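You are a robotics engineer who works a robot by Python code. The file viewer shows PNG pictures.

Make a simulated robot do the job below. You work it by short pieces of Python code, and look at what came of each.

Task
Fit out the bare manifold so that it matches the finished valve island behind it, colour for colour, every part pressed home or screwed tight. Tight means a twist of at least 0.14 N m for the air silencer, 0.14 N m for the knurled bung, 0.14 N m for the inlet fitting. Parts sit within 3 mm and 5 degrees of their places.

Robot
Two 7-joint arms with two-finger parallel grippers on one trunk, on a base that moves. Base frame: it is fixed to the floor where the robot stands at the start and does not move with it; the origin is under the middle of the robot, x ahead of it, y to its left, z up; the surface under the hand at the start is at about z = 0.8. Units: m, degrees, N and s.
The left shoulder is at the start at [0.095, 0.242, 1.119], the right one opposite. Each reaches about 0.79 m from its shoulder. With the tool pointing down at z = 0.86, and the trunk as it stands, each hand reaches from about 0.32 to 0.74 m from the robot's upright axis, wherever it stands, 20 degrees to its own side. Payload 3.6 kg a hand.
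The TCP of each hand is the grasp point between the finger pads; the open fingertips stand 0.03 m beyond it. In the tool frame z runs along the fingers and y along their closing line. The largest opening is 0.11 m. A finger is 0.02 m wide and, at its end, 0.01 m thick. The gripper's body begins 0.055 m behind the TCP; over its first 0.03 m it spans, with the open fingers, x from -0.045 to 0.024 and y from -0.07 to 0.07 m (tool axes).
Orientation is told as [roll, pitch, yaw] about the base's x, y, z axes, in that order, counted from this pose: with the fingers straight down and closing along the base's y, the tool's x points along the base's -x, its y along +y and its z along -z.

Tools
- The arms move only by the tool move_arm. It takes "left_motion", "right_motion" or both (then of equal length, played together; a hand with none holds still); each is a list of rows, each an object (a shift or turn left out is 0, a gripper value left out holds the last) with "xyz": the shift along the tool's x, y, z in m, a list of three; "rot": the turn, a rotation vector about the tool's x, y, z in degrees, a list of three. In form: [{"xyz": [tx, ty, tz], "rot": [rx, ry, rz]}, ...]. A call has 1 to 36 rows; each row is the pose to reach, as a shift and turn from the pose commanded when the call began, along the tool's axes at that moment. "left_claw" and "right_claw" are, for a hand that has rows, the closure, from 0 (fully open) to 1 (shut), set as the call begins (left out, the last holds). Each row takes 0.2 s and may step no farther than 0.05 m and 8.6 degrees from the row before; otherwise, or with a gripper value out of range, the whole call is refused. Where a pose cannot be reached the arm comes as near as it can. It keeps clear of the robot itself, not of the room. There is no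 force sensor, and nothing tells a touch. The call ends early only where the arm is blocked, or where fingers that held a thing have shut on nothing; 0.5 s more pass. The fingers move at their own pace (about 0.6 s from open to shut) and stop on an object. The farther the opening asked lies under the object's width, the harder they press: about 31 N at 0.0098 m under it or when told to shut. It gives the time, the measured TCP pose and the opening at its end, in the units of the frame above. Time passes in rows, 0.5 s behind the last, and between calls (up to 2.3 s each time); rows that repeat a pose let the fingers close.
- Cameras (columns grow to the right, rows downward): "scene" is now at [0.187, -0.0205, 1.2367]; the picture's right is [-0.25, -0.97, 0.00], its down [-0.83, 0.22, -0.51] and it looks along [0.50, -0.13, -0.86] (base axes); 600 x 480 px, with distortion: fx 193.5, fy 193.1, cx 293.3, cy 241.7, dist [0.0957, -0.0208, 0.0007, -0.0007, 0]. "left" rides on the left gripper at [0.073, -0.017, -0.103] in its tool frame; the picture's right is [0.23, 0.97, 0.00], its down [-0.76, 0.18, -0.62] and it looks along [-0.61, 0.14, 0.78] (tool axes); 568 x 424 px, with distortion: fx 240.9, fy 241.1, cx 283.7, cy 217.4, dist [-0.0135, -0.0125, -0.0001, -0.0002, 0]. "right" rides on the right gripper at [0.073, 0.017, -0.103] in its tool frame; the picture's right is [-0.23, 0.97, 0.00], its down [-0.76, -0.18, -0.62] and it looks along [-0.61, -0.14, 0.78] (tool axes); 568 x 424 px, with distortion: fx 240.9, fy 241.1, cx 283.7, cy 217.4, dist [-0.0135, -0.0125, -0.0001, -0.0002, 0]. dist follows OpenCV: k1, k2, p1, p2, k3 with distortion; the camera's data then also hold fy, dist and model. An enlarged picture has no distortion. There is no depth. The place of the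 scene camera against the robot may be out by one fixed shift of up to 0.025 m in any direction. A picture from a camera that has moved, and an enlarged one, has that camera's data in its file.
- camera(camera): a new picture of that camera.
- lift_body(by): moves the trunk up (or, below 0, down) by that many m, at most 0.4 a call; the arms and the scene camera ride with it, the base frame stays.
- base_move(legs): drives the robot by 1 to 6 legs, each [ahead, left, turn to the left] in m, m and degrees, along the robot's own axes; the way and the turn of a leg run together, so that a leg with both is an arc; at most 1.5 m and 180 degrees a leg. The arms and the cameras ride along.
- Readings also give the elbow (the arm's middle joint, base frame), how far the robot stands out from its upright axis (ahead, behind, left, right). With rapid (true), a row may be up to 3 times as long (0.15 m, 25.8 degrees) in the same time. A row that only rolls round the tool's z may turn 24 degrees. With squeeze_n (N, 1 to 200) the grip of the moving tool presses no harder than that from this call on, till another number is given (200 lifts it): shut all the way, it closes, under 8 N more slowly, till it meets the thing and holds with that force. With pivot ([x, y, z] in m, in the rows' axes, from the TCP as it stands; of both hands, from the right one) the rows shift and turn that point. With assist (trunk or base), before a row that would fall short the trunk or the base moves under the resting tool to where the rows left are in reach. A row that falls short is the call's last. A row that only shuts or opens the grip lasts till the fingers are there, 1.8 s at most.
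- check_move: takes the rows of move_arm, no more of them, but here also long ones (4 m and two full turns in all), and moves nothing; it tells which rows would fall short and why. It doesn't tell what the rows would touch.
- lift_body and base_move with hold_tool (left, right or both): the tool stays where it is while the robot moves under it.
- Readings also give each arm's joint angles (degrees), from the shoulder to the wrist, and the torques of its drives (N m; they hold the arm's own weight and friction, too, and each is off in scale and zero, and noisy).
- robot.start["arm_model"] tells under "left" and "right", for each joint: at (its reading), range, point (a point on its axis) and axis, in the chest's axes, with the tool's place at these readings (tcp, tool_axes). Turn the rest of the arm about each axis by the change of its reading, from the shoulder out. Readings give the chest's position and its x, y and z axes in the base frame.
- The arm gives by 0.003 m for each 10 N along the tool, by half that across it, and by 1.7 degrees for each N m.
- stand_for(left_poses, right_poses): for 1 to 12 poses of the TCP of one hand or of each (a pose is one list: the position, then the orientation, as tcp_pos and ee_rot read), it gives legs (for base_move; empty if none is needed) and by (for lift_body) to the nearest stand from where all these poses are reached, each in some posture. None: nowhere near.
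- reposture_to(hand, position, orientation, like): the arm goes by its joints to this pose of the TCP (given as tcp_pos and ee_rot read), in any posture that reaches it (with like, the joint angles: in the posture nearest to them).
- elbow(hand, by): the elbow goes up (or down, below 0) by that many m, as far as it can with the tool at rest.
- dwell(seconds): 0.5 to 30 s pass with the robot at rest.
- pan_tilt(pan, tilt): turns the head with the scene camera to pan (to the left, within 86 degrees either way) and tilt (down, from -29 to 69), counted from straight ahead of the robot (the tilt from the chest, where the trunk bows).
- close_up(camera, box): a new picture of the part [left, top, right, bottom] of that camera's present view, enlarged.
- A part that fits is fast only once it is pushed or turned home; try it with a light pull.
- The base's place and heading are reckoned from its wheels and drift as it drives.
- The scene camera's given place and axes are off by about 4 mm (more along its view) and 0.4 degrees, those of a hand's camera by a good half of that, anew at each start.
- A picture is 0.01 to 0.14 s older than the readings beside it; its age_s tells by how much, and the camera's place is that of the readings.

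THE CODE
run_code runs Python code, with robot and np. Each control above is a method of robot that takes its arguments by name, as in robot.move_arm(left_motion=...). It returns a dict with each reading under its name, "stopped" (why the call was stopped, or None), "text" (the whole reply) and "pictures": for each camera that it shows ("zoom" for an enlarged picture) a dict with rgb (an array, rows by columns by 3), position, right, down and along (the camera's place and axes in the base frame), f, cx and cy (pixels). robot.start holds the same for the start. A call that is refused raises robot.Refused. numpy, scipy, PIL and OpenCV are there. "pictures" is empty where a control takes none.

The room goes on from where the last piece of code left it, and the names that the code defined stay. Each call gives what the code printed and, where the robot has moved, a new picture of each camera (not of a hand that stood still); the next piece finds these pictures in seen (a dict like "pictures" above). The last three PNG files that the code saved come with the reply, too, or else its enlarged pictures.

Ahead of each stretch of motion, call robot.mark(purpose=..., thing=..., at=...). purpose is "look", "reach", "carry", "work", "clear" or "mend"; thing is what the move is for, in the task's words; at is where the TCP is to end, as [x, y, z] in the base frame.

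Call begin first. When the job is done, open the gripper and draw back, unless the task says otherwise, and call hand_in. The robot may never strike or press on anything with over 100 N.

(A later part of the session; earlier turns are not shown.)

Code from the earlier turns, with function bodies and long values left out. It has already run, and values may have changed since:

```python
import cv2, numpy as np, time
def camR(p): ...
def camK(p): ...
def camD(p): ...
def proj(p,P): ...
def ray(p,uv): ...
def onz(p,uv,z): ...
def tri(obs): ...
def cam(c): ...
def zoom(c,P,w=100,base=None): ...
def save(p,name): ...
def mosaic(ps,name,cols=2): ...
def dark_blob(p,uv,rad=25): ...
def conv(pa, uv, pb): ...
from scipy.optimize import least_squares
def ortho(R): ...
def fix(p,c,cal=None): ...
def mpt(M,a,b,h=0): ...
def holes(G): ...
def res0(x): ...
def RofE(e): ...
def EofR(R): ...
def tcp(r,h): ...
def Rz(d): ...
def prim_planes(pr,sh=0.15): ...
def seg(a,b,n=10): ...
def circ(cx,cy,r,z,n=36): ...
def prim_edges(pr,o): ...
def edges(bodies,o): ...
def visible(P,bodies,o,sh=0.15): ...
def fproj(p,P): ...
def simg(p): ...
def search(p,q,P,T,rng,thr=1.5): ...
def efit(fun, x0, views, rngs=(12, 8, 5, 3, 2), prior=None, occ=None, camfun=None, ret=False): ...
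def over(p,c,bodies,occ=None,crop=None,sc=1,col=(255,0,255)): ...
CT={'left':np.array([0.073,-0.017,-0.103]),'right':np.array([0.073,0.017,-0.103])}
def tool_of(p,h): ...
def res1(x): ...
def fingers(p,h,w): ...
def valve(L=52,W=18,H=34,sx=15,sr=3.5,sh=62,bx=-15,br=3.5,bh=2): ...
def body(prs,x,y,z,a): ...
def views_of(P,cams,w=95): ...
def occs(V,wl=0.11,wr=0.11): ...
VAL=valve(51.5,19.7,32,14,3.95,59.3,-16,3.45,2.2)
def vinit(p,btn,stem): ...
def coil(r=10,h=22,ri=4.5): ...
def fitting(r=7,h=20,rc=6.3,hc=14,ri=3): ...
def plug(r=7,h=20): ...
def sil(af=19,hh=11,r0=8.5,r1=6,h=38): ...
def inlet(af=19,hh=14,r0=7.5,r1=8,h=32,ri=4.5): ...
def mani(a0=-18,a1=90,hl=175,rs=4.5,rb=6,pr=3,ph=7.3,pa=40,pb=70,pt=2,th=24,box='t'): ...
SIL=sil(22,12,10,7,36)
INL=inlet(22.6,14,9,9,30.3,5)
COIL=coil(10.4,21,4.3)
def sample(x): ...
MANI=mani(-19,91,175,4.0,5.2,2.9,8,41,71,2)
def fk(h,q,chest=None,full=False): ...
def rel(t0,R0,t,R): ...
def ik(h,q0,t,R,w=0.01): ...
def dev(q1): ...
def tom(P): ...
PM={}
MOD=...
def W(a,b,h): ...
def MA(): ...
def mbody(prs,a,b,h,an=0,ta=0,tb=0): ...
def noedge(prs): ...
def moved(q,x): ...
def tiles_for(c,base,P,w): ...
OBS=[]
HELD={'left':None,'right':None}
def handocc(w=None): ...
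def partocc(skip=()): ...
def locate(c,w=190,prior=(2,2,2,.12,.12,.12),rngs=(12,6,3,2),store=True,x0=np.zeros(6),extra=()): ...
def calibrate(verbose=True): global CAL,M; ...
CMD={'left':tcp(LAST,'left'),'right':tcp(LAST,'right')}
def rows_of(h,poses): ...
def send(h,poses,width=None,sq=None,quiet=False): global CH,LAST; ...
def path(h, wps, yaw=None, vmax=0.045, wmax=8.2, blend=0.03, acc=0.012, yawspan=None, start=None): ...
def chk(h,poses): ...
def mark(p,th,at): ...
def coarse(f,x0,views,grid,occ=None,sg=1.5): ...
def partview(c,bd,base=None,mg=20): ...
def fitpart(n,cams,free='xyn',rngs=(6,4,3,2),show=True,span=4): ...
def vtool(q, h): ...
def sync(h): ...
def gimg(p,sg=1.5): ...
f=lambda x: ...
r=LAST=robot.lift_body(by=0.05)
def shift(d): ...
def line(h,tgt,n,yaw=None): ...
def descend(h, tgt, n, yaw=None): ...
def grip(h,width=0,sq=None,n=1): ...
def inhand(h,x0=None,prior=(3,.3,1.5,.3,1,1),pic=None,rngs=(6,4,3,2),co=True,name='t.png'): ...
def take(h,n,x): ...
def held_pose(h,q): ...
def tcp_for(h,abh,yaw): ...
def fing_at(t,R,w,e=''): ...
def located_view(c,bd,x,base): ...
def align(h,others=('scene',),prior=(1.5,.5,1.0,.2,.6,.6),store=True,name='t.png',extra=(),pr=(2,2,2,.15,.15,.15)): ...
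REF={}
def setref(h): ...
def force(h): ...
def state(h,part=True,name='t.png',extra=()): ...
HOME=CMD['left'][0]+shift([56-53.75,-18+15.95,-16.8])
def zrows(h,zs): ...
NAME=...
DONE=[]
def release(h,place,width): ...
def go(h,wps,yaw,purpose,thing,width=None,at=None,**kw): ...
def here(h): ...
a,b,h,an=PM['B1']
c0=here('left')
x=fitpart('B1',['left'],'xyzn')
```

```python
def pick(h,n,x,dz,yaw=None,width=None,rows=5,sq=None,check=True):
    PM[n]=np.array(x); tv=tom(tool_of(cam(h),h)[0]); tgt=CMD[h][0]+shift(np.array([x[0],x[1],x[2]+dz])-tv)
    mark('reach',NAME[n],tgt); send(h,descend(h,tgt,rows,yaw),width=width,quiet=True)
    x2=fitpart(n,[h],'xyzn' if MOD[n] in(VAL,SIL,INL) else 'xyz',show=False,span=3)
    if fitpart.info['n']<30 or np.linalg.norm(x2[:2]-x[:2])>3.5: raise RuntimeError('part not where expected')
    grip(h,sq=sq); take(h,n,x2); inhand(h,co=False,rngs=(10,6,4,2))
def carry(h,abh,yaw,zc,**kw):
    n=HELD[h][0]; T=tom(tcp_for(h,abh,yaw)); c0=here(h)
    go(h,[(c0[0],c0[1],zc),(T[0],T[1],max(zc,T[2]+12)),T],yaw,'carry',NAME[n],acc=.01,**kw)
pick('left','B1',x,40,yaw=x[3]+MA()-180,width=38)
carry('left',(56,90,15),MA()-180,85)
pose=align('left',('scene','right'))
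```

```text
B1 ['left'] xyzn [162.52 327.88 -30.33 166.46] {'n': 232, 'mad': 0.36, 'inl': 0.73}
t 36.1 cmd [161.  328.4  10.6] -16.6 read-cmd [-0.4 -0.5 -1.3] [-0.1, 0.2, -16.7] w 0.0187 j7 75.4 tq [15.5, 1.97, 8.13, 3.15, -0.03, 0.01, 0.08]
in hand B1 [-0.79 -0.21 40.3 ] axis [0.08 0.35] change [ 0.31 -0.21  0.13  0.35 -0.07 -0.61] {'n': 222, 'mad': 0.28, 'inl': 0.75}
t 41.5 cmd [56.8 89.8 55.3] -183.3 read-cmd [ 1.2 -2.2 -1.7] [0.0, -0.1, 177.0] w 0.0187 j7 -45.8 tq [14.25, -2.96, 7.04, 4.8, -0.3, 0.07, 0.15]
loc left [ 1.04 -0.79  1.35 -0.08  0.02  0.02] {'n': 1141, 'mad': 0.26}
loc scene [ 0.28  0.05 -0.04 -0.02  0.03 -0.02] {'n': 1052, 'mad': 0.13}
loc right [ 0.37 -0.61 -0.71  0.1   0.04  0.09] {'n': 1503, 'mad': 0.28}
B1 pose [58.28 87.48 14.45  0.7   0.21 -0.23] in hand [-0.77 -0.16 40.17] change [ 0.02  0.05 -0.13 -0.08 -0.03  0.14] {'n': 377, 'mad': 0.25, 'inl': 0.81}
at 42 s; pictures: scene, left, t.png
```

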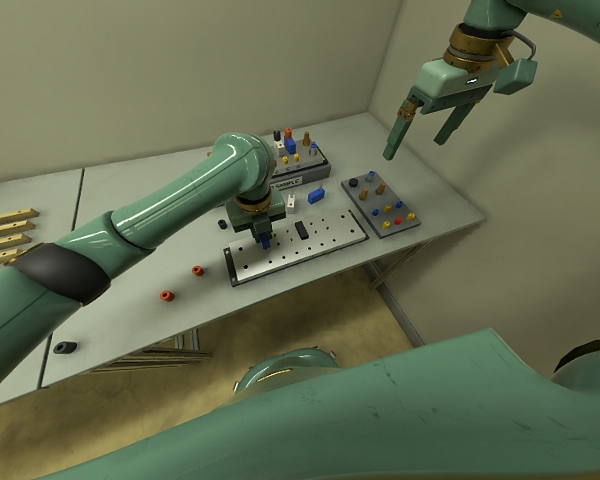

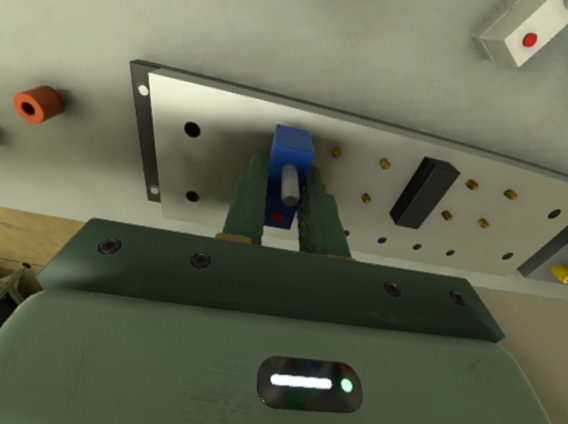

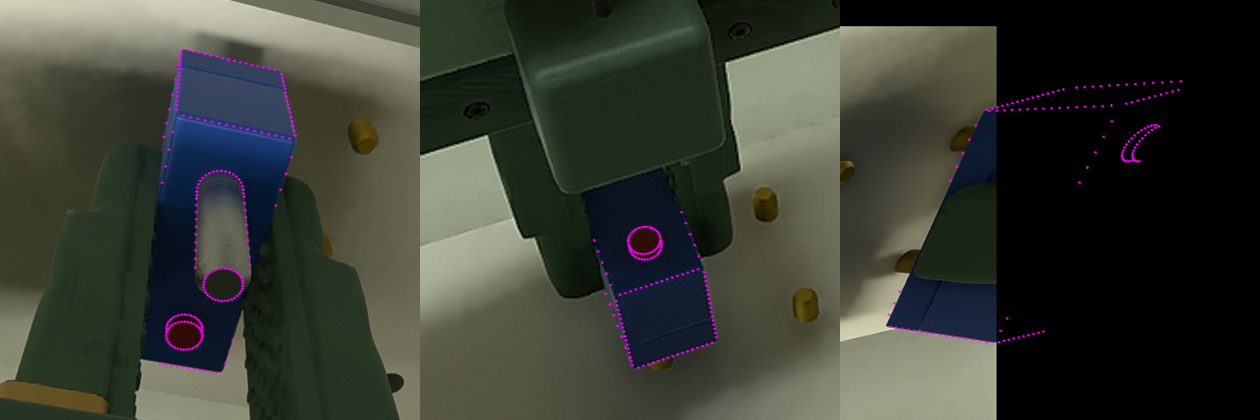

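```python
def insert(h,pose,tgt,zin,zend,dyaw=0,step=2.2,extra=()):
    global HOME
    setref(h); HOME=CMD[h][0]+shift(np.array(tgt)-pose[:3]); yw=CMD[h][1]+dyaw; mark('carry',NAME[HELD[h][0]],HOME)
    n=int(np.ceil((zin-zend)/step))
    send(h,line(h,HOME+[0,0,zin/1e3],3,yw)+[(HOME+[0,0,z/1e3],yw) for z in np.linspace(zin,zend,n+1)[1:]],quiet=True)
    return state(h,extra=extra)
def press(h,depth=6,pull=1.5,extra=()):
    z0=(CMD[h][0]-HOME)[2]*1e3; mark('work',NAME[HELD[h][0]],HOME)
    send(h,zrows(h,list(np.linspace(z0,-depth+.8,int(np.ceil((z0+depth)/2.2)))[1:])+[-depth]),quiet=True); print('pressed'); p1=state(h,extra=extra)
    if p1[2]>press.h+1.2: raise RuntimeError('not home')
    zs=-depth+state.d[2]
    send(h,zrows(h,[(zs-depth)/2,zs,zs+pull]),quiet=True); print('pulled'); p2=state(h,extra=extra)
    ok=(p2[2]-p1[2])<0.5; print('HOLDS' if ok else 'LOOSE',round(p2[2]-p1[2],2)); return ok
press.h=0
p=insert('left',pose,(56,90,0),10,1.5,-pose[3])
if p[2]<4: press('left')
```

```text
give vis [-0.11  0.03  3.44] read [-0.4   0.43  2.65] F [-2. -0. -7.] {'n': 979, 'mad': 0.31} tool [56.74 89.89 45.11]
  part if not slipped [55.99 90.02  4.94 -0.26  0.08 -0.21]
  slip [ 0.02  0.01  0.02 -0.01  0.01 -0.02] {'n': 219, 'mad': 0.29, 'inl': 0.82}
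at 43 s; pictures: scene, left, t.png
```

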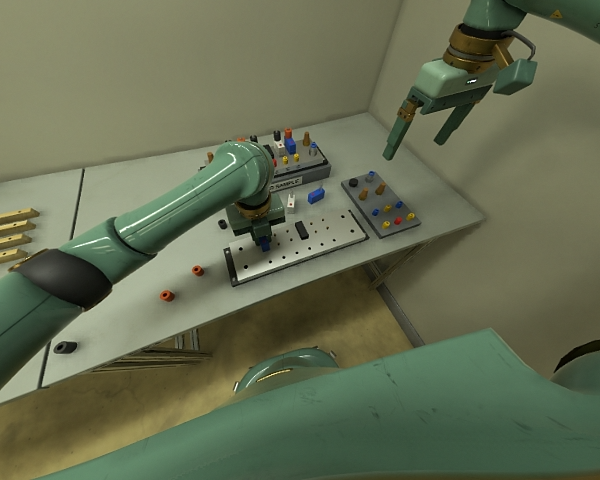

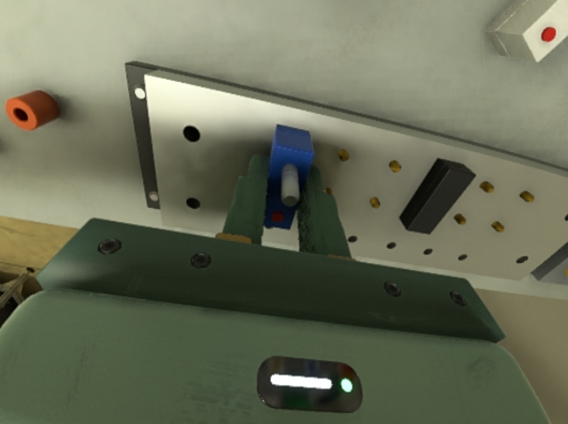

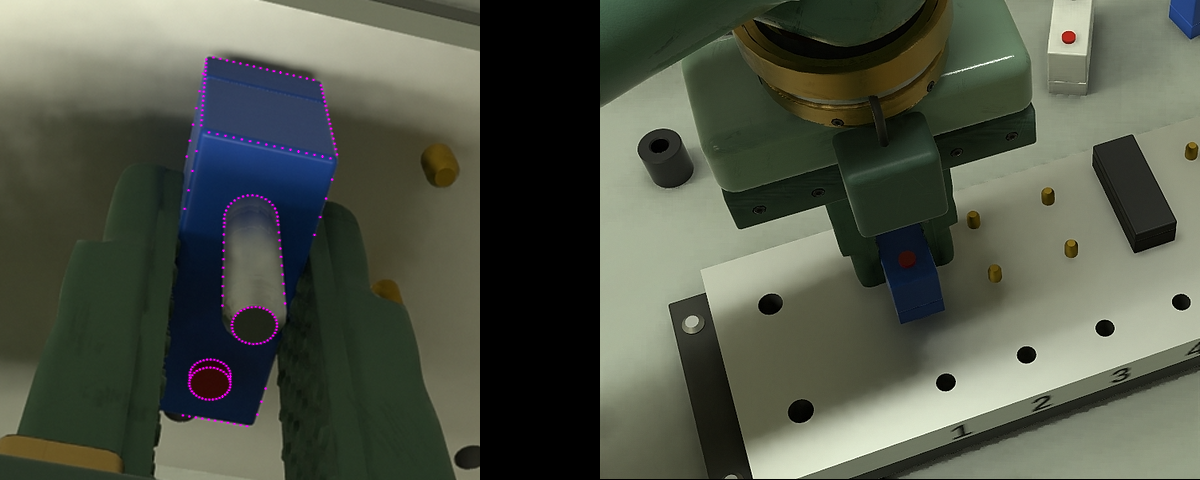

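```python
press('left',depth=6.5)
```

```text
pressed
  give vis [-0.14 -0.04  6.32] read [-0.74  1.21  7.45] F [ -1.  -1. -14.] {'n': 968, 'mad': 0.35} tool [56.71 89.83 39.99]
  part if not slipped [56.02 89.95 -0.18 -0.24 -0.02 -0.2 ]
  slip [-0.04  0.02  0.05  0.01 -0.01  0.01] {'n': 220, 'mad': 0.29, 'inl': 0.78}
pulled
  give vis [-0.16 -0.   -1.49] read [-0.85  1.3  -0.37] F [-3.  3.  8.] {'n': 975, 'mad': 0.34} tool [56.69 89.86 40.  ]
  part if not slipped [56.   89.97 -0.17 -0.23 -0.02 -0.18]
  slip [-0.04  0.03  0.05  0.01 -0.01  0.02] {'n': 218, 'mad': 0.29, 'inl': 0.77}
HOLDS 0.01
at 45 s; pictures: scene, left, t.png
```

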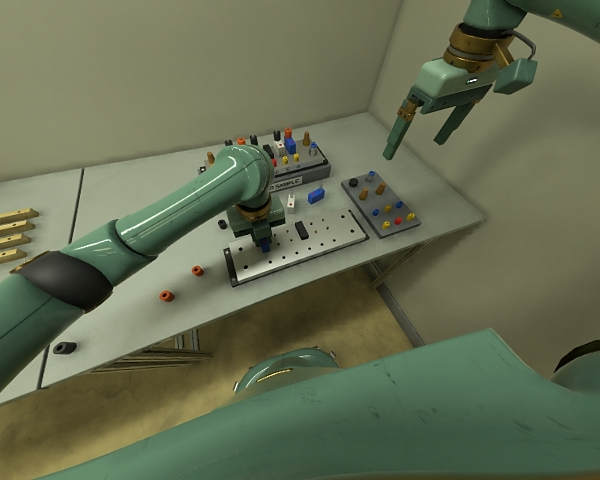

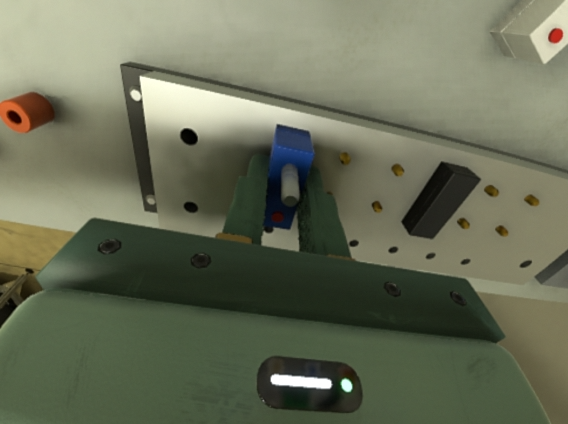

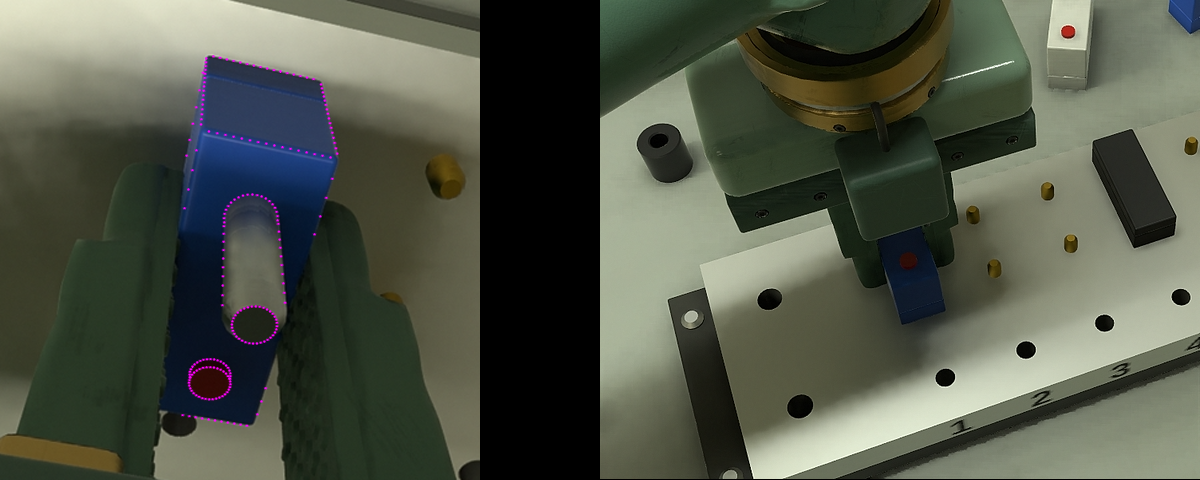

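```python
def sdf(P,bodies):
    d=np.full(len(P),1e9)
    for prs,t,R in bodies:
        Q=(P-t)@R*1e3
        for pr in prs:
            if pr[0]=='box': c=np.array([pr[1]+pr[2],pr[3]+pr[4],pr[5]+pr[6]])/2; e=np.array([pr[2]-pr[1],pr[4]-pr[3],pr[6]-pr[5]])/2; q=abs(Q-c)-e
            elif pr[0]=='cyl': q=np.c_[np.hypot(Q[:,0]-pr[1],Q[:,1]-pr[2])-max(pr[3],pr[4]),abs(Q[:,2]-(pr[5]+pr[6])/2)-(pr[6]-pr[5])/2]
            elif pr[0]=='hex': q=np.c_[np.hypot(Q[:,0],Q[:,1])-pr[1]*.54,abs(Q[:,2]-(pr[2]+pr[3])/2)-(pr[3]-pr[2])/2]
            else: continue
            d=np.minimum(d,np.linalg.norm(np.maximum(q,0),axis=1)+np.minimum(q.max(1),0))
    return d
def gridbox(x0,x1,y0,y1,z0,z1,s): return np.stack(np.meshgrid(*[np.linspace(a,b,int(np.ceil((b-a)/s))+1) for a,b in((x0,x1),(y0,y1),(z0,z1))]),-1).reshape(-1,3)
def clearance(h,ps,width=None):
    w0=LAST[h+'_width']*500; w1=w0 if (width is None or HELD[h]) else width/2; cy=CT[h][1]*1e3
    obs={n:[mbody(MOD[n],*PM[n])] for n in PM if n not in [v[0] for v in HELD.values() if v]}
    obs['manifold']=[mbody([('box',-19,91,-175,175,-30,0)],0,0,0)];obs['tray']=[mbody([('box',-30,205,-353,-226,-30,-14)],0,0,0)]
    obs['sample']=[mbody([('box',248,385,-200,200,-30,50),('box',268,305,-168,168,50,82),('box',305,365,-168,168,50,112)],0,0,0)]
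    seq=[CMD[h]]+ps; out={}
    for i in range(len(seq)-1):
      for u in(.34,.67,1):
        t=seq[i][0]*(1-u)+seq[i+1][0]*u; R=RofE([0,0,seq[i][1]*(1-u)+seq[i+1][1]*u]); w=w0+(w1-w0)*min(1,(i+u)/1.5)
        P=[gridbox(-10,10,w,w+10,0,30,5),gridbox(-10,10,-w-10,-w,0,30,5),gridbox(-10,10,w,w+14,-55,2,7),gridbox(-10,10,-w-14,-w,-55,2,7),gridbox(-45,24,-70,70,-56,-55,12),gridbox(55,105,cy-25,cy+25,-86,-85,12)]
        if HELD[h]:
            n,tl,Rl=HELD[h]; P.append(edges([(MOD[n],tl,Rl)],np.array([.1,0,-.1]))[0]*1e3)
        P=np.vstack(P)/1e3@R.T+t
        for n,b in obs.items():
            if n in PM and np.linalg.norm(b[0][1][:2]-t[:2])>.13: continue
            d=sdf(P,b).min()
            if d<out.get(n,(12,))[0]: out[n]=(round(float(d),1),i)
    return out
def go(h,wps,yaw,purpose,thing,width=None,at=None,ignore=(),**kw):
    ps=path(h,[W(*w) for w in wps],yaw=yaw,**kw); c=chk(h,ps[::-1][::1+len(ps)//36][::-1]); cl=clearance(h,ps,width); print('rows',len(ps),'near',cl)
    if not c.startswith('every'): raise RuntimeError(c)
    if any(v[0]<2.5 for k,v in cl.items() if k not in ignore): raise RuntimeError('too near')
    mark(purpose,thing,W(*(at if at is not None else wps[-1]))); return send(h,ps,width=width)
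release('left',[56,90,0,0],40)
a,b,h,an=PM['G'];c0=here('left')
go('left',[(c0[0],c0[1],112),(a,b,85),(a,b,52)],an+MA()-360,'reach','green valve',at=(a,b,10))
x=fitpart('G',['left'],'xyzn');print(tom(tool_of(cam('left'),'left')[0]))
```

```text
rows 14 near {'B1': (9.7, 3)}
t 49.0 cmd [237.5 399.2  52. ] -184.2 read-cmd [-1.1  0.7  0.6] [0.0, 0.0, 176.0] w 0.0399 j7 -103.7 tq [15.09, 2.9, 5.89, 4.89, -0.24, 0.13, 0.06]
G ['left'] xyzn [235.82 399.81 -30.49 179.03] {'n': 262, 'mad': 0.27, 'inl': 0.74}
[237.0359 400.8656  52.5169]
at 49 s; pictures: scene, left, t.png
```

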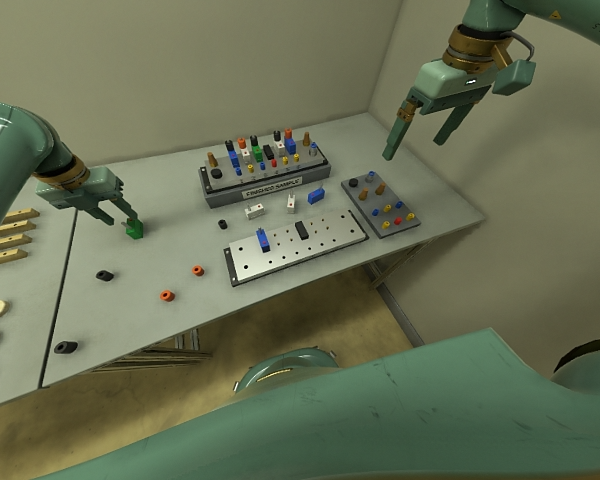

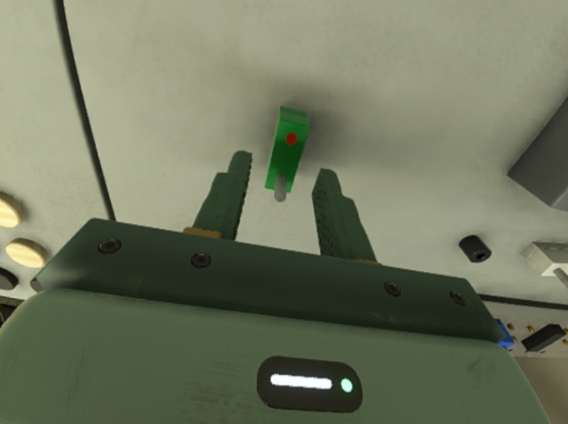

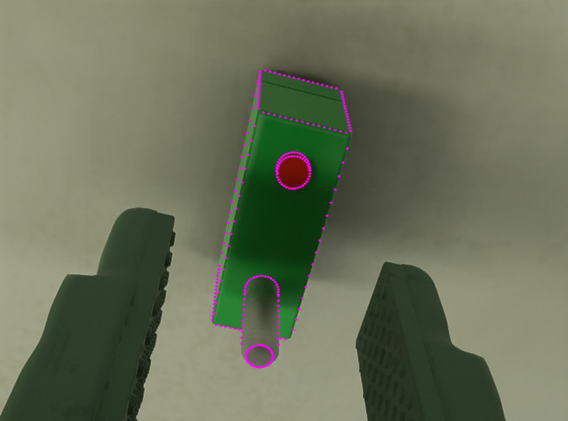

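```python
pick('left','G',x,46,yaw=x[3]+MA()-360)
carry('left',(56,18,15),MA()-.5,122,ignore=())
pose=align('left',('scene','right'))
```

```text
G ['left'] xyzn [236.35 399.13 -30.59 178.9 ] {'n': 206, 'mad': 0.28, 'inl': 0.74}
t 50.9 cmd [236.3 398.2  15. ] -184.3 read-cmd [-3.   0.9 -1.3] [0.0, 0.0, 175.7] w 0.0192 j7 -109.8 tq [15.3, 2.07, 5.51, 4.83, -0.29, 0.18, 0.01]
in hand G [ 0.97 -0.13 45.49] axis [0.23 0.08] change [-0.97 -0.13  0.88  0.08 -0.23 -0.17] {'n': 206, 'mad': 0.32, 'inl': 0.76}
rows 29 near {}
t 57.1 cmd [57.  18.1 60.5] -3.8 read-cmd [-2.6  0.5 -1.9] [0.0, 0.3, -4.0] w 0.0192 j7 120.2 tq [15.35, -1.5, 8.04, 1.93, -0.2, 0.15, 0.07]
loc left [-2.39 -0.29  0.77  0.02  0.04  0.01] {'n': 914, 'mad': 0.24}
loc scene [ 0.19  0.14  0.02 -0.02  0.03 -0.02] {'n': 831, 'mad': 0.14}
loc right [ 0.95 -0.59 -1.06  0.02  0.    0.08] {'n': 1175, 'mad': 0.27}
G pose [52.69 18.95 14.1  -0.43  0.11 -0.14] in hand [ 0.94  0.03 45.4 ] change [-0.03  0.16 -0.09 -0.14  0.09 -0.07] {'n': 522, 'mad': 0.39, 'inl': 0.73}
at 57 s; pictures: scene, left, t.png
```

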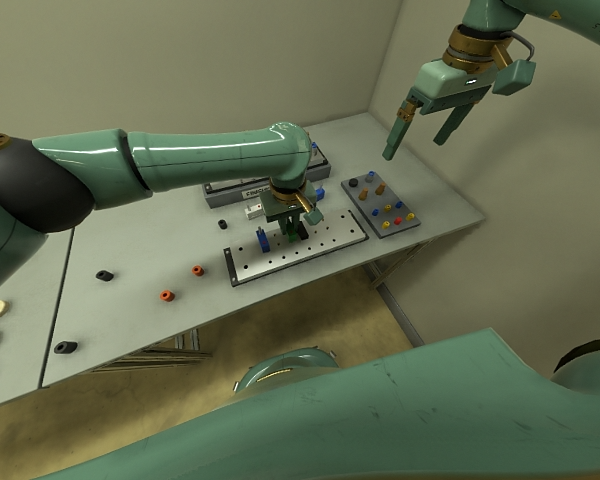

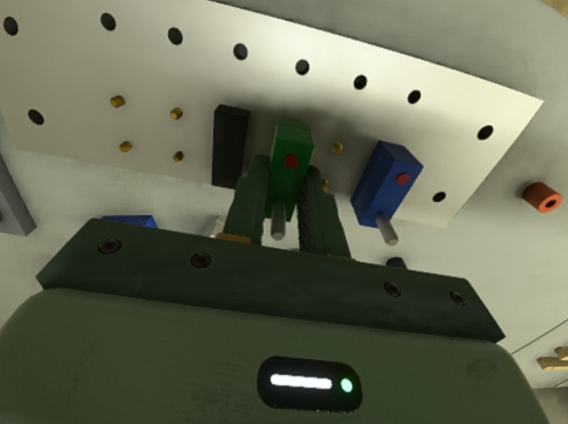

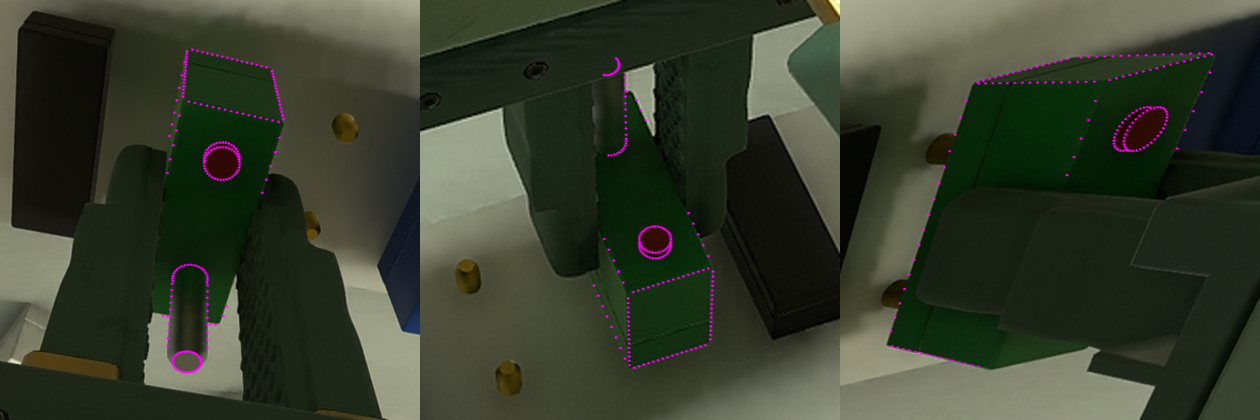

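```python
p=insert('left',pose,(56,18,0),10,1.5,-pose[3]*.7)
if p[2]<5.6 and np.hypot(p[0]-56,p[1]-18)<.6: ok=press('left',depth=6.5)
```

```text
give vis [ 0.04 -0.2   3.72] read [0.79 1.19 3.2 ] F [ 1. -2. -8.] {'n': 870, 'mad': 0.28} tool [57.18 17.7  50.62]
  part if not slipped [55.94 17.87  5.23  0.12  0.24 -0.24]
  slip [-0.06 -0.03  0.25  0.05  0.05  0.01] {'n': 203, 'mad': 0.27, 'inl': 0.79}
pressed
  give vis [ 0.   -0.21  6.91] read [0.16 1.55 7.1 ] F [  1.  -3. -11.] {'n': 857, 'mad': 0.29} tool [57.14 17.69 45.8 ]
  part if not slipped [55.94 17.86  0.41  0.09  0.19 -0.25]
  slip [-0.04 -0.03  0.29  0.05  0.08 -0.01] {'n': 200, 'mad': 0.29, 'inl': 0.8}
pulled
  give vis [ 0.04 -0.2  -1.64] read [ 0.26  1.66 -1.31] F [ 1.  1. 11.] {'n': 858, 'mad': 0.29} tool [57.18 17.69 45.67]
  part if not slipped [55.94 17.87  0.28  0.08  0.24 -0.25]
  slip [-0.04 -0.04  0.3   0.04  0.08  0.  ] {'n': 197, 'mad': 0.3, 'inl': 0.79}
HOLDS -0.14
at 61 s; pictures: scene, left, t.png
```

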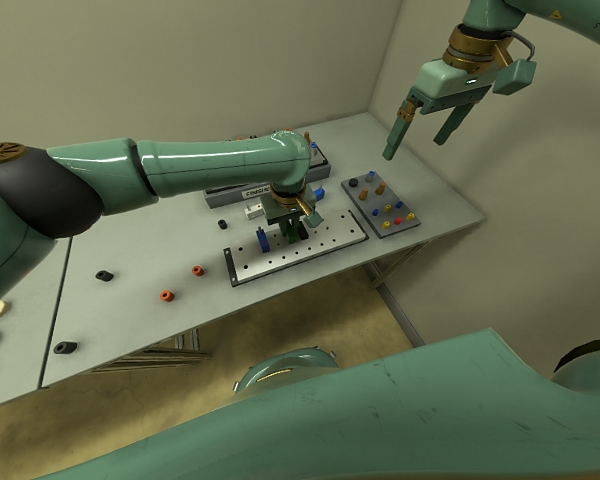

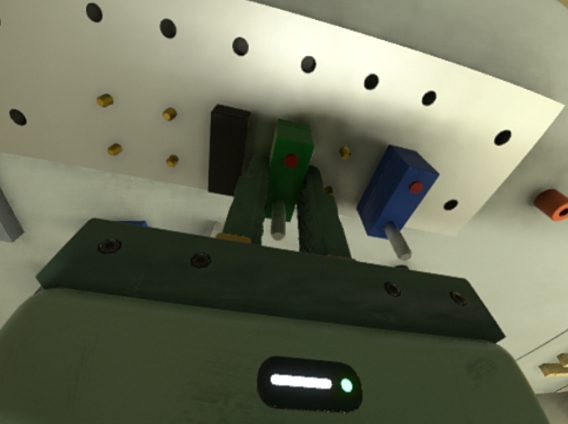

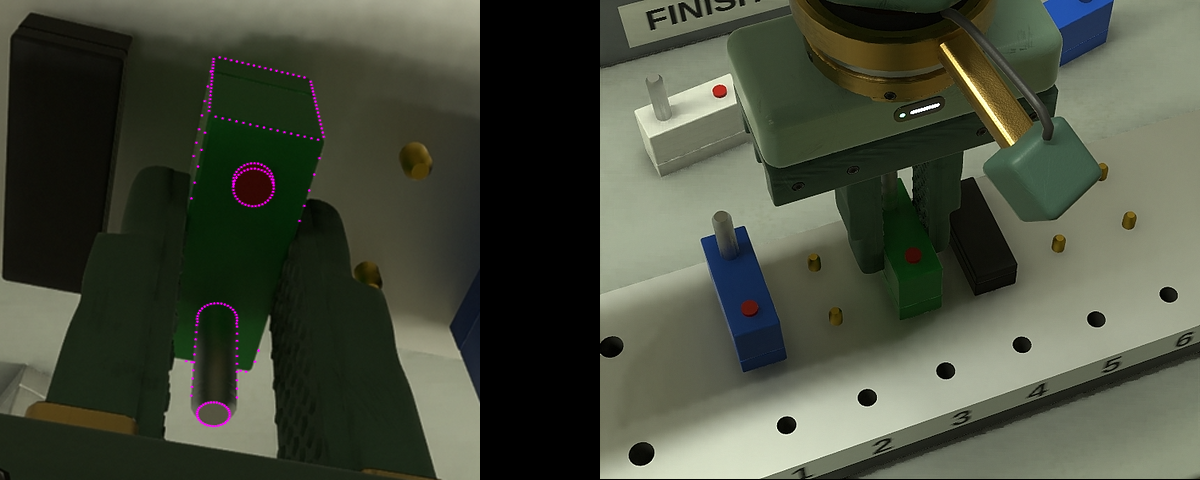

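```python
release('left',[56,18,0,0],30)
a,b,h,an=PM['W1'];c0=here('left')
go('left',[(c0[0],c0[1],112),(a,b,105),(a,b,52)],an+MA()-90,'reach','white valve',at=(a,b,10),width=70,ignore=('BP',))
x=fitpart('W1',['left'],'xyzn');print(tom(tool_of(cam('left'),'left')[0]))
```

```text
rows 9 near {'G': (9.5, 0), 'BP': (4.4, 0)}
t 63.2 cmd [181.9  82.   52. ] 4.3 read-cmd [ 0.1 -1.5  1.4] [0.1, 0.1, 4.5] w 0.0701 j7 102.2 tq [18.51, -1.24, 6.79, 1.85, -0.21, 0.17, 0.12]
W1 ['left'] xyzn [182.96  81.28 -30.44  97.73] {'n': 209, 'mad': 0.31, 'inl': 0.78}
[183.6365  80.2317  53.5555]
at 63 s; pictures: scene, left, t.png
```

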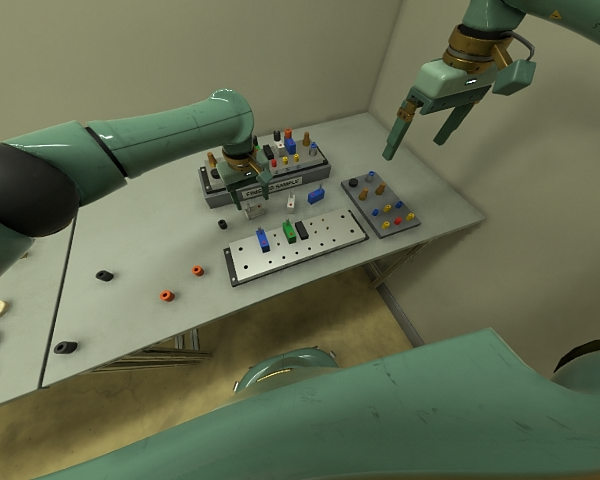

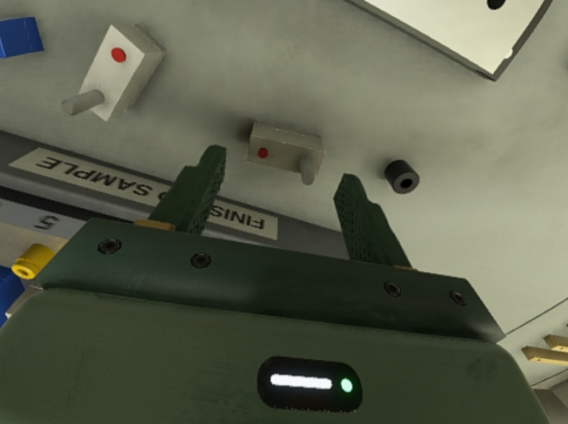

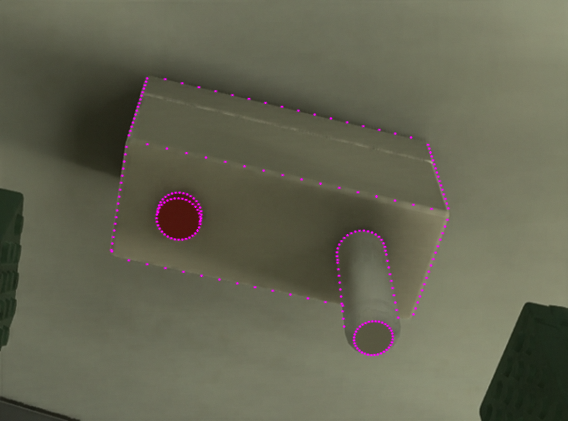

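```python
pick('left','W1',x,42,yaw=x[3]+MA()-90)
carry('left',(56,54,15),MA()-90,112)
pose=align('left',('scene',))
```

```text
W1 ['left'] xyzn [183.03  81.5  -31.47  97.49] {'n': 203, 'mad': 0.42, 'inl': 0.79}
t 65.9 cmd [181.2  83.   10. ] 4.4 read-cmd [ 1.7  0.1 -0.3] [0.1, 0.1, 4.6] w 0.0509 j7 98.2 tq [17.73, -2.23, 6.83, 1.69, -0.09, 0.06, 0.0]
in hand W1 [-0.29 -0.08 40.95] axis [0.4  0.23] change [ 0.   -0.08 -0.31  0.23 -0.4   0.05] {'n': 158, 'mad': 0.25, 'inl': 0.85}
rows 18 near {}
t 69.8 cmd [56.1 54.3 56. ] -93.3 read-cmd [ 2.5 -1.5  0.3] [-0.1, 0.0, -93.0] w 0.0509 j7 36.5 tq [15.13, -2.13, 8.22, 2.96, -0.24, 0.09, 0.04]
loc left [ 0.09  1.49  0.24  0.02 -0.01  0.  ] {'n': 80, 'mad': 0.26}
loc scene [ 0.23  0.11 -0.03 -0.02  0.03 -0.02] {'n': 758, 'mad': 0.1}
W1 pose [58.12 53.82 16.64  0.3   0.3   0.47] in hand [-0.29 -0.05 40.87] change [-0.    0.03 -0.08 -0.07 -0.07 -0.07] {'n': 188, 'mad': 0.23, 'inl': 0.88}
at 70 s; pictures: scene, left, t.png
```

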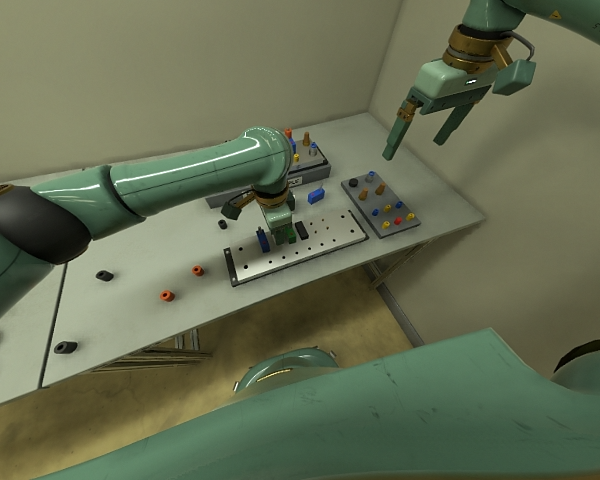

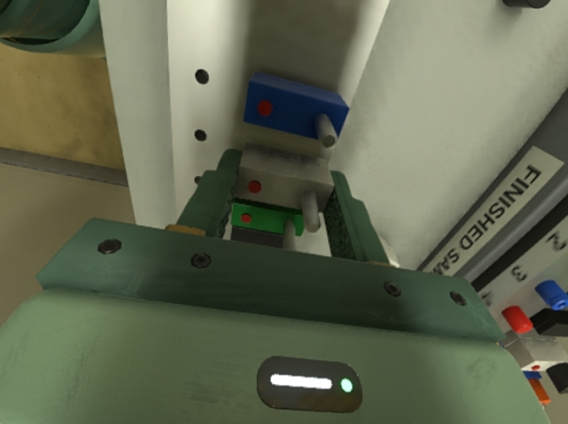

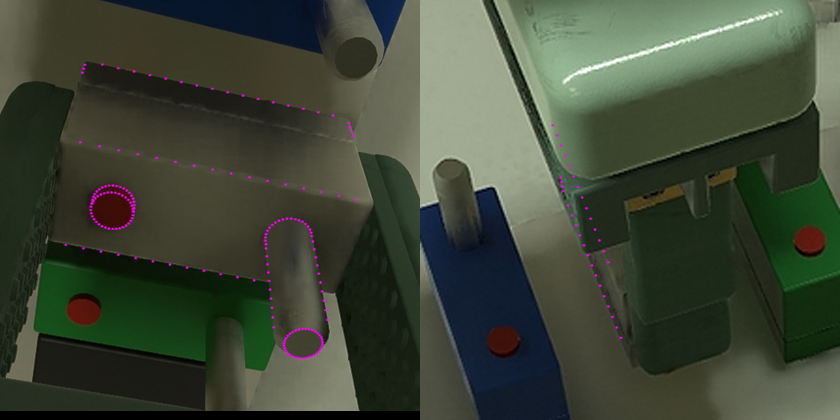

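```python
def marks(skip=()): return [mbody(MOD[n],*PM[n]) for n in DONE if n not in skip and MOD[n] is VAL]
pose=align('left',(),extra=marks(),store=False)
p=insert('left',pose,(56,54,0),10,1.5,-pose[3]*.7,extra=marks())
if p[2]<5.7 and np.hypot(p[0]-56,p[1]-54)<.7: ok=press('left',depth=6.5,extra=marks())
```

```text
loc left [ 0.09  1.49  0.23  0.02 -0.01  0.  ] {'n': 80, 'mad': 0.26}
W1 pose [58.12 53.81 16.59  0.3   0.29  0.46] in hand [-0.31 -0.05 40.91] change [-0.01  0.    0.04 -0.01  0.01  0.  ] {'n': 161, 'mad': 0.22, 'inl': 0.93}
  give vis [-0.23 -0.35  3.15] read [-1.06  1.13  3.79] F [-1.  0. -8.] {'n': 79, 'mad': 0.26} tool [55.91 53.95 45.56]
  part if not slipped [55.95 53.64  4.65 -0.27  0.03  0.46]
  slip [-0.01  0.01 -0.04  0.02 -0.05  0.09] {'n': 167, 'mad': 0.22, 'inl': 0.92}
pressed
  give vis [-0.17 -0.1   5.87] read [-1.66  0.99  7.89] F [ -1.   0. -19.] {'n': 79, 'mad': 0.34} tool [55.98 54.21 40.28]
  part if not slipped [55.92 53.85 -0.63 -0.19  0.15  0.53]
  slip [ 0.   -0.01 -0.07  0.   -0.07  0.09] {'n': 169, 'mad': 0.24, 'inl': 0.85}
pulled
  give vis [-0.21 -0.15 -1.57] read [-1.66  0.99  0.52] F [-1.  3.  0.] {'n': 79, 'mad': 0.37} tool [55.94 54.15 40.21]
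  part if not slipped [55.89 53.86 -0.7  -0.17  0.15  0.44]
  slip [ 0.01 -0.   -0.07  0.   -0.07  0.08] {'n': 171, 'mad': 0.26, 'inl': 0.84}
HOLDS -0.07
at 73 s; pictures: scene, left, t.png
```

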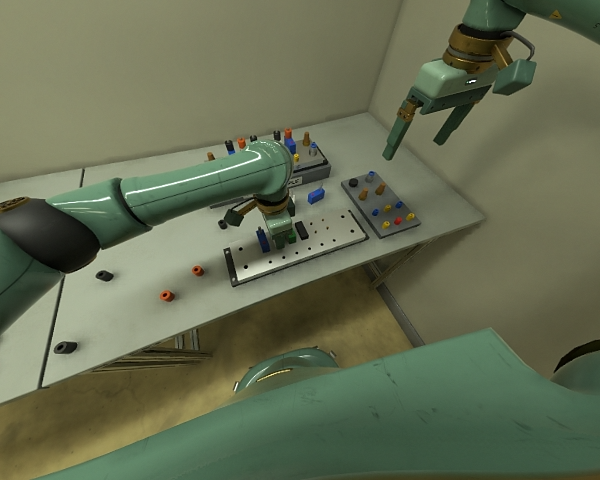

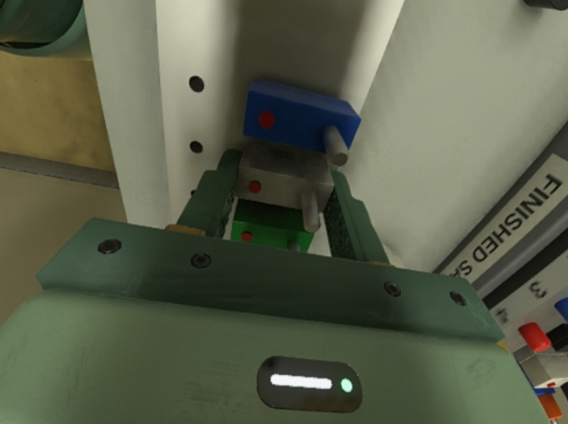

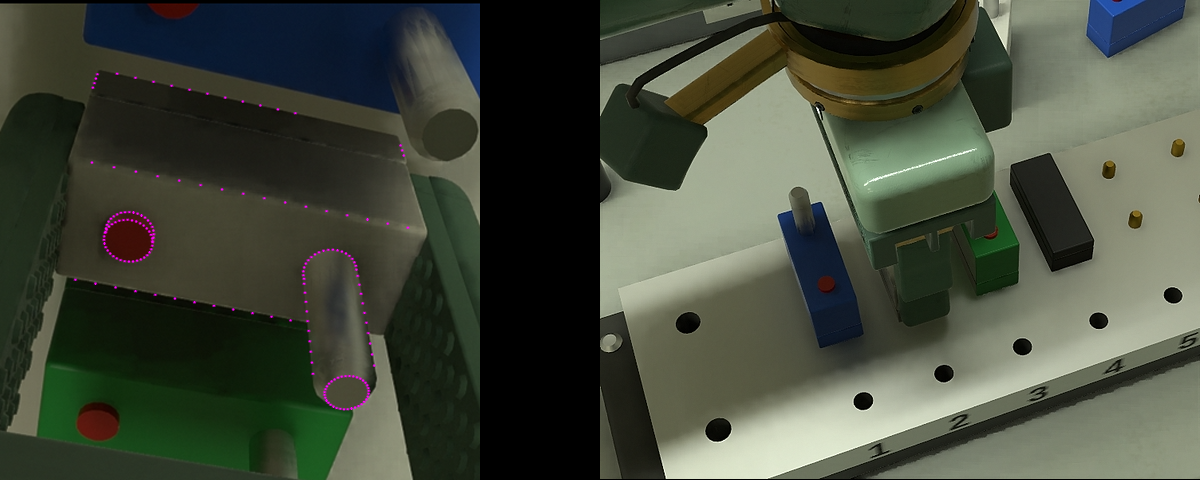

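```python
def locate(c,w=190,prior=(2,2,2,.12,.12,.12),rngs=(12,6,3,2),store=True,x0=np.zeros(6),extra=None):
    lm=[n for n in DONE if MOD[n] is VAL]
    base=cam(c); q=fix(base,c); B=[mbody(MANI,0,0,0)]; Bv=[mbody(MOD[n],*PM[n]) for n in lm]; oc=handocc()+[b for b in partocc(lm) if abs(tom(b[1])[1])<180 and tom(b[1])[0]<100]
    P,T=edges(B,q['position']); v=visible(P,B,q['position'])&visible(P,oc+Bv,q['position'],-1.5); P,T=P[v],T[v]
    if Bv:
        P2,T2=edges(Bv,q['position']); v=visible(P2,Bv,q['position'])&visible(P2,oc,q['position'],-1.5); P,T=np.r_[P,P2[v]],np.r_[T,T2[v]]
    tl=tiles_for(c,base,P,w); fq=[fix(p,c) for p in tl]; x=np.array(x0,float)
    for rng in rngs:
        C=[]
        for p,qq in zip(tl,fq):
            m,n,ok,wt=search(p,moved(qq,x),P,T,rng,thr=3); ok&=((P-qq['position'])@qq['along']>0.02); C.append((P[ok],m[ok],n[ok],wt[ok]))
        def r(x): return np.concatenate([((fproj(moved(qq,x),Pk)-m)*n).sum(1)*wt for qq,(Pk,m,n,wt) in zip(fq,C)]+[np.repeat((x-x0)/np.array(prior)/2,16)])
        s=least_squares(r,x,loss='cauchy',f_scale=max(.5,rng/4)); x=s.x
    N=len(s.fun)-96; J=s.jac[:N]; I=J.T@J/4
    qq=moved(q,x); info=dict(n=N,mad=round(float(np.median(abs(s.fun[:N]))),2))
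    if store: OBS.append(dict(c=c,raw={k:v for k,v in base.items() if k!='rgb' and k[0]!='_'},pos=tom(qq['position']),R=Rz(-MA())@camR(qq).T,I=I,info=info,t=LAST['t']))
    return x,info,[moved(f,x) for f in fq],base
def handocc(w=None):
    o=[]
    for h in('left','right'):
        t,R=tcp(LAST,h); w=LAST[h+'_width']*500
        o.append(([('box',-11,11,w-1,w+11,-60,30,''),('box',-11,11,-w-11,-w+1,-60,30,''),('box',-12,12,w,w+16,-60,4,''),('box',-12,12,-w-16,-w,-60,4,''),('box',-45,16,-70,70,-110,-55,''),('box',-40,26,-70,70,-110,-72,''),('box',-40,40,-40,40,-230,-110,'')],t,R))
        if HELD[h]:
            n,tl,Rl=HELD[h]; o.append((noedge(MOD[n]),t+R@tl,R@Rl))
    return o
state('left',name=None)
release('left',[56,54,0,0],60)
a,b,h,an=PM['K2'];c0=here('left')
go('left',[(c0[0],c0[1],115),(a,b,75),(a,b,35)],MA()-90,'reach','black coil',at=(a,b,6))
x=fitpart('K2',['left'],'xy');print(tom(tool_of(cam('left'),'left')[0]))
p=partview('left',mbody(COIL,*x))
def coil2(r=10.5,h=22,c=1,ri=4.3,ci=1): return [('cyl',0,0,r,r,c,h-c,'bs'),('cyl',0,0,r,r-c,h-c,h,'t'),('ring',0,0,ri+ci,h)]
mosaic([cv2.resize(p['rgb'],None,fx=1.6,fy=1.6),over(p,'left',[mbody(coil2(),*x)],sc=1.6)],'t.png')
```

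```text
give vis [-0.17 -0.12 -1.26] read [-1.66  0.99  0.52] F [-1.  3.  0.] {'n': 670, 'mad': 0.42} tool [55.98 54.18 40.52]
  part if not slipped [55.93 53.93 -0.39 -0.24  0.14  0.38]
  slip [ 0.    0.01 -0.06  0.01 -0.04  0.1 ] {'n': 170, 'mad': 0.21, 'inl': 0.88}
rows 15 near {'W1': (4.1, 0)}
t 77.4 cmd [116.9 461.3  35. ] -93.3 read-cmd [-1.9  1.7 -0.7] [0.0, 0.0, -93.5] w 0.0601 j7 -12.2 tq [10.47, 4.8, 8.25, 2.98, -0.19, 0.08, 0.06]
K2 ['left'] xy [116.2  461.13 -30.     3.5 ] {'n': 99, 'mad': 0.65, 'inl': 0.52}
[115.8241 462.5075  32.5379]
at 77 s; pictures: scene, left, t.png
```

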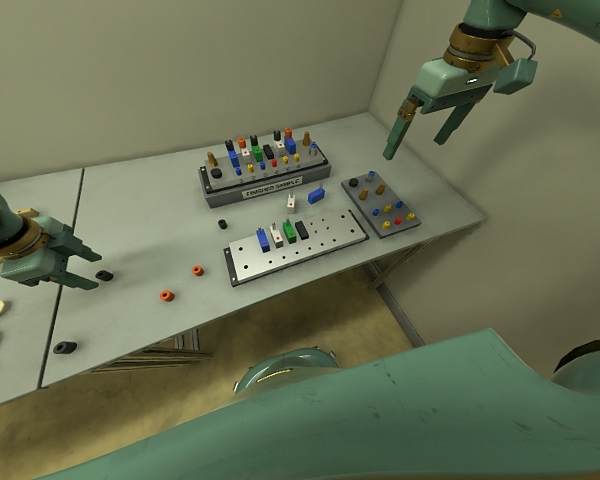

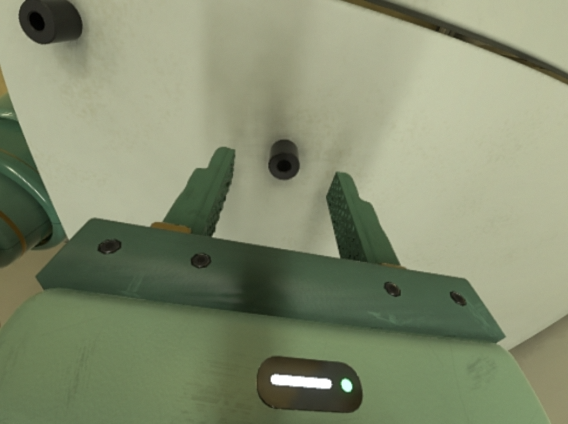

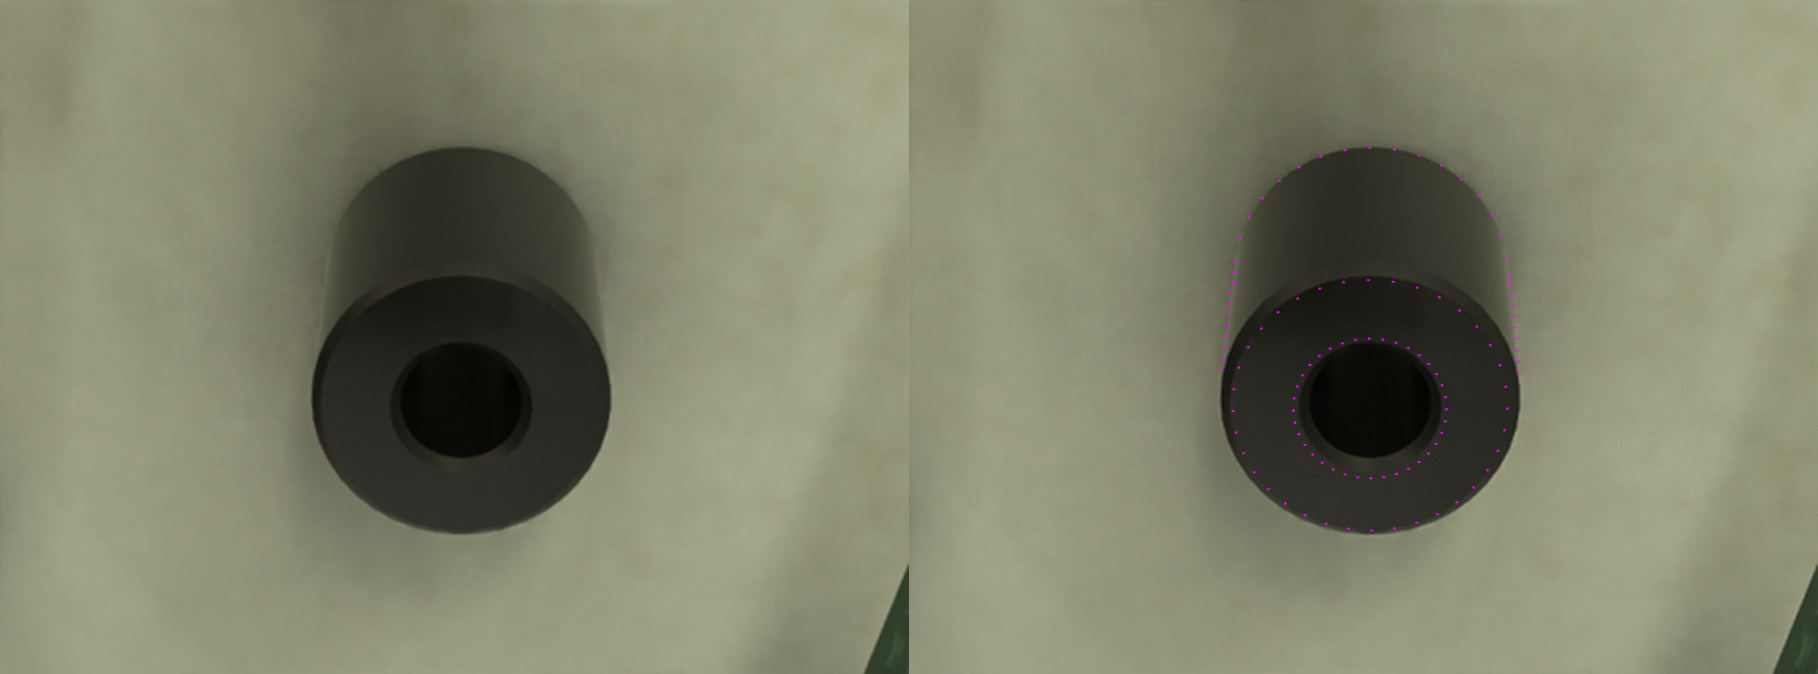

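```python
_pe=prim_edges
def prim_edges(pr,o):
    if pr[0]=='arc':
        _,r,z,side,span=pr; ph=np.arctan2(o[1],o[0])+(np.pi if side>0 else 0); a=ph+np.radians(np.linspace(-span,span,30))
        return np.c_[r*np.cos(a),r*np.sin(a),np.full(30,z)],np.c_[-np.sin(a),np.cos(a),np.zeros(30)]
    return _pe(pr,o)
def coil3(r=10.5,z1=21.3,ri=4.25): return [('cyl',0,0,r,r,.7,z1,'s'),('arc',r,.7,-1,80),('arc',r,z1,1,95),('arc',ri,z1,1,100)]
f=lambda y:[mbody(coil3(*y[3:]),*y[:3])]
y,info=efit(f,[*x[:3],10.5,21.3,4.25],[('left',p)],prior=[5,5,3,.002,1,1],rngs=(4,3,2));print(y,info)
COIL=coil3(10.5,21.3,y[5])
for n in('K1','K2','K3','O1','O2'): MOD[n]=COIL
x=fitpart('K2',['left'],'xyz')
pick('left','K2',x,35,width=38,rows=4)
carry('left',(70,18,66),MA()-90,116)
pose=align('left',('scene','right'),prior=(1.5,.5,1,.2,.6,.01))
```

```text
[116.3922 460.2658 -32.1478  10.5     21.4396   4.2443] {'n': 108, 'mad': 0.14, 'inl': 0.92}
K2 ['left'] xyz [116.37 460.38 -31.81   3.5 ] {'n': 106, 'mad': 0.11, 'inl': 0.92}
K2 ['left'] xyz [117.57 459.79 -30.23   3.5 ] {'n': 102, 'mad': 0.17, 'inl': 0.86}
t 79.3 cmd [117.4 459.1   5.7] -93.3 read-cmd [-0.4  1.8  0.2] [0.0, 0.0, -93.2] w 0.0192 j7 -14.3 tq [10.48, 5.22, 7.89, 2.71, -0.16, 0.06, 0.0]
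in hand K2 [-0.62  0.17 36.53] axis [-1.06  0.17] change [-0.56  0.17  2.19  0.17  1.06 -0.02] {'n': 62, 'mad': 0.22, 'inl': 0.85}
rows 17 near {'G': (9.9, 16)}
t 83.1 cmd [ 69.8  18.6 102.5] -93.3 read-cmd [ 0.7  0.1 -1.4] [0.0, 0.0, -93.1] w 0.0192 j7 36.2 tq [14.68, -2.17, 7.52, 2.48, -0.27, 0.11, 0.04]
loc left [-0.43  1.16  0.98  0.01 -0.02 -0.03] {'n': 749, 'mad': 0.33}
loc scene [ 0.37  0.07  0.25  0.    0.05 -0.01] {'n': 1430, 'mad': 0.19}
loc right [ 1.54 -0.41 -0.48  0.01  0.01 -0.02] {'n': 1571, 'mad': 0.31}
K2 pose [70.05 19.29 66.71  0.11  0.24 -0.38] in hand [-0.22 -0.02 35.51] change [ 0.39 -0.19 -1.03  0.02 -0.59 -0.  ] {'n': 117, 'mad': 0.26, 'inl': 0.78}
at 83 s; pictures: scene, left, t.png
```

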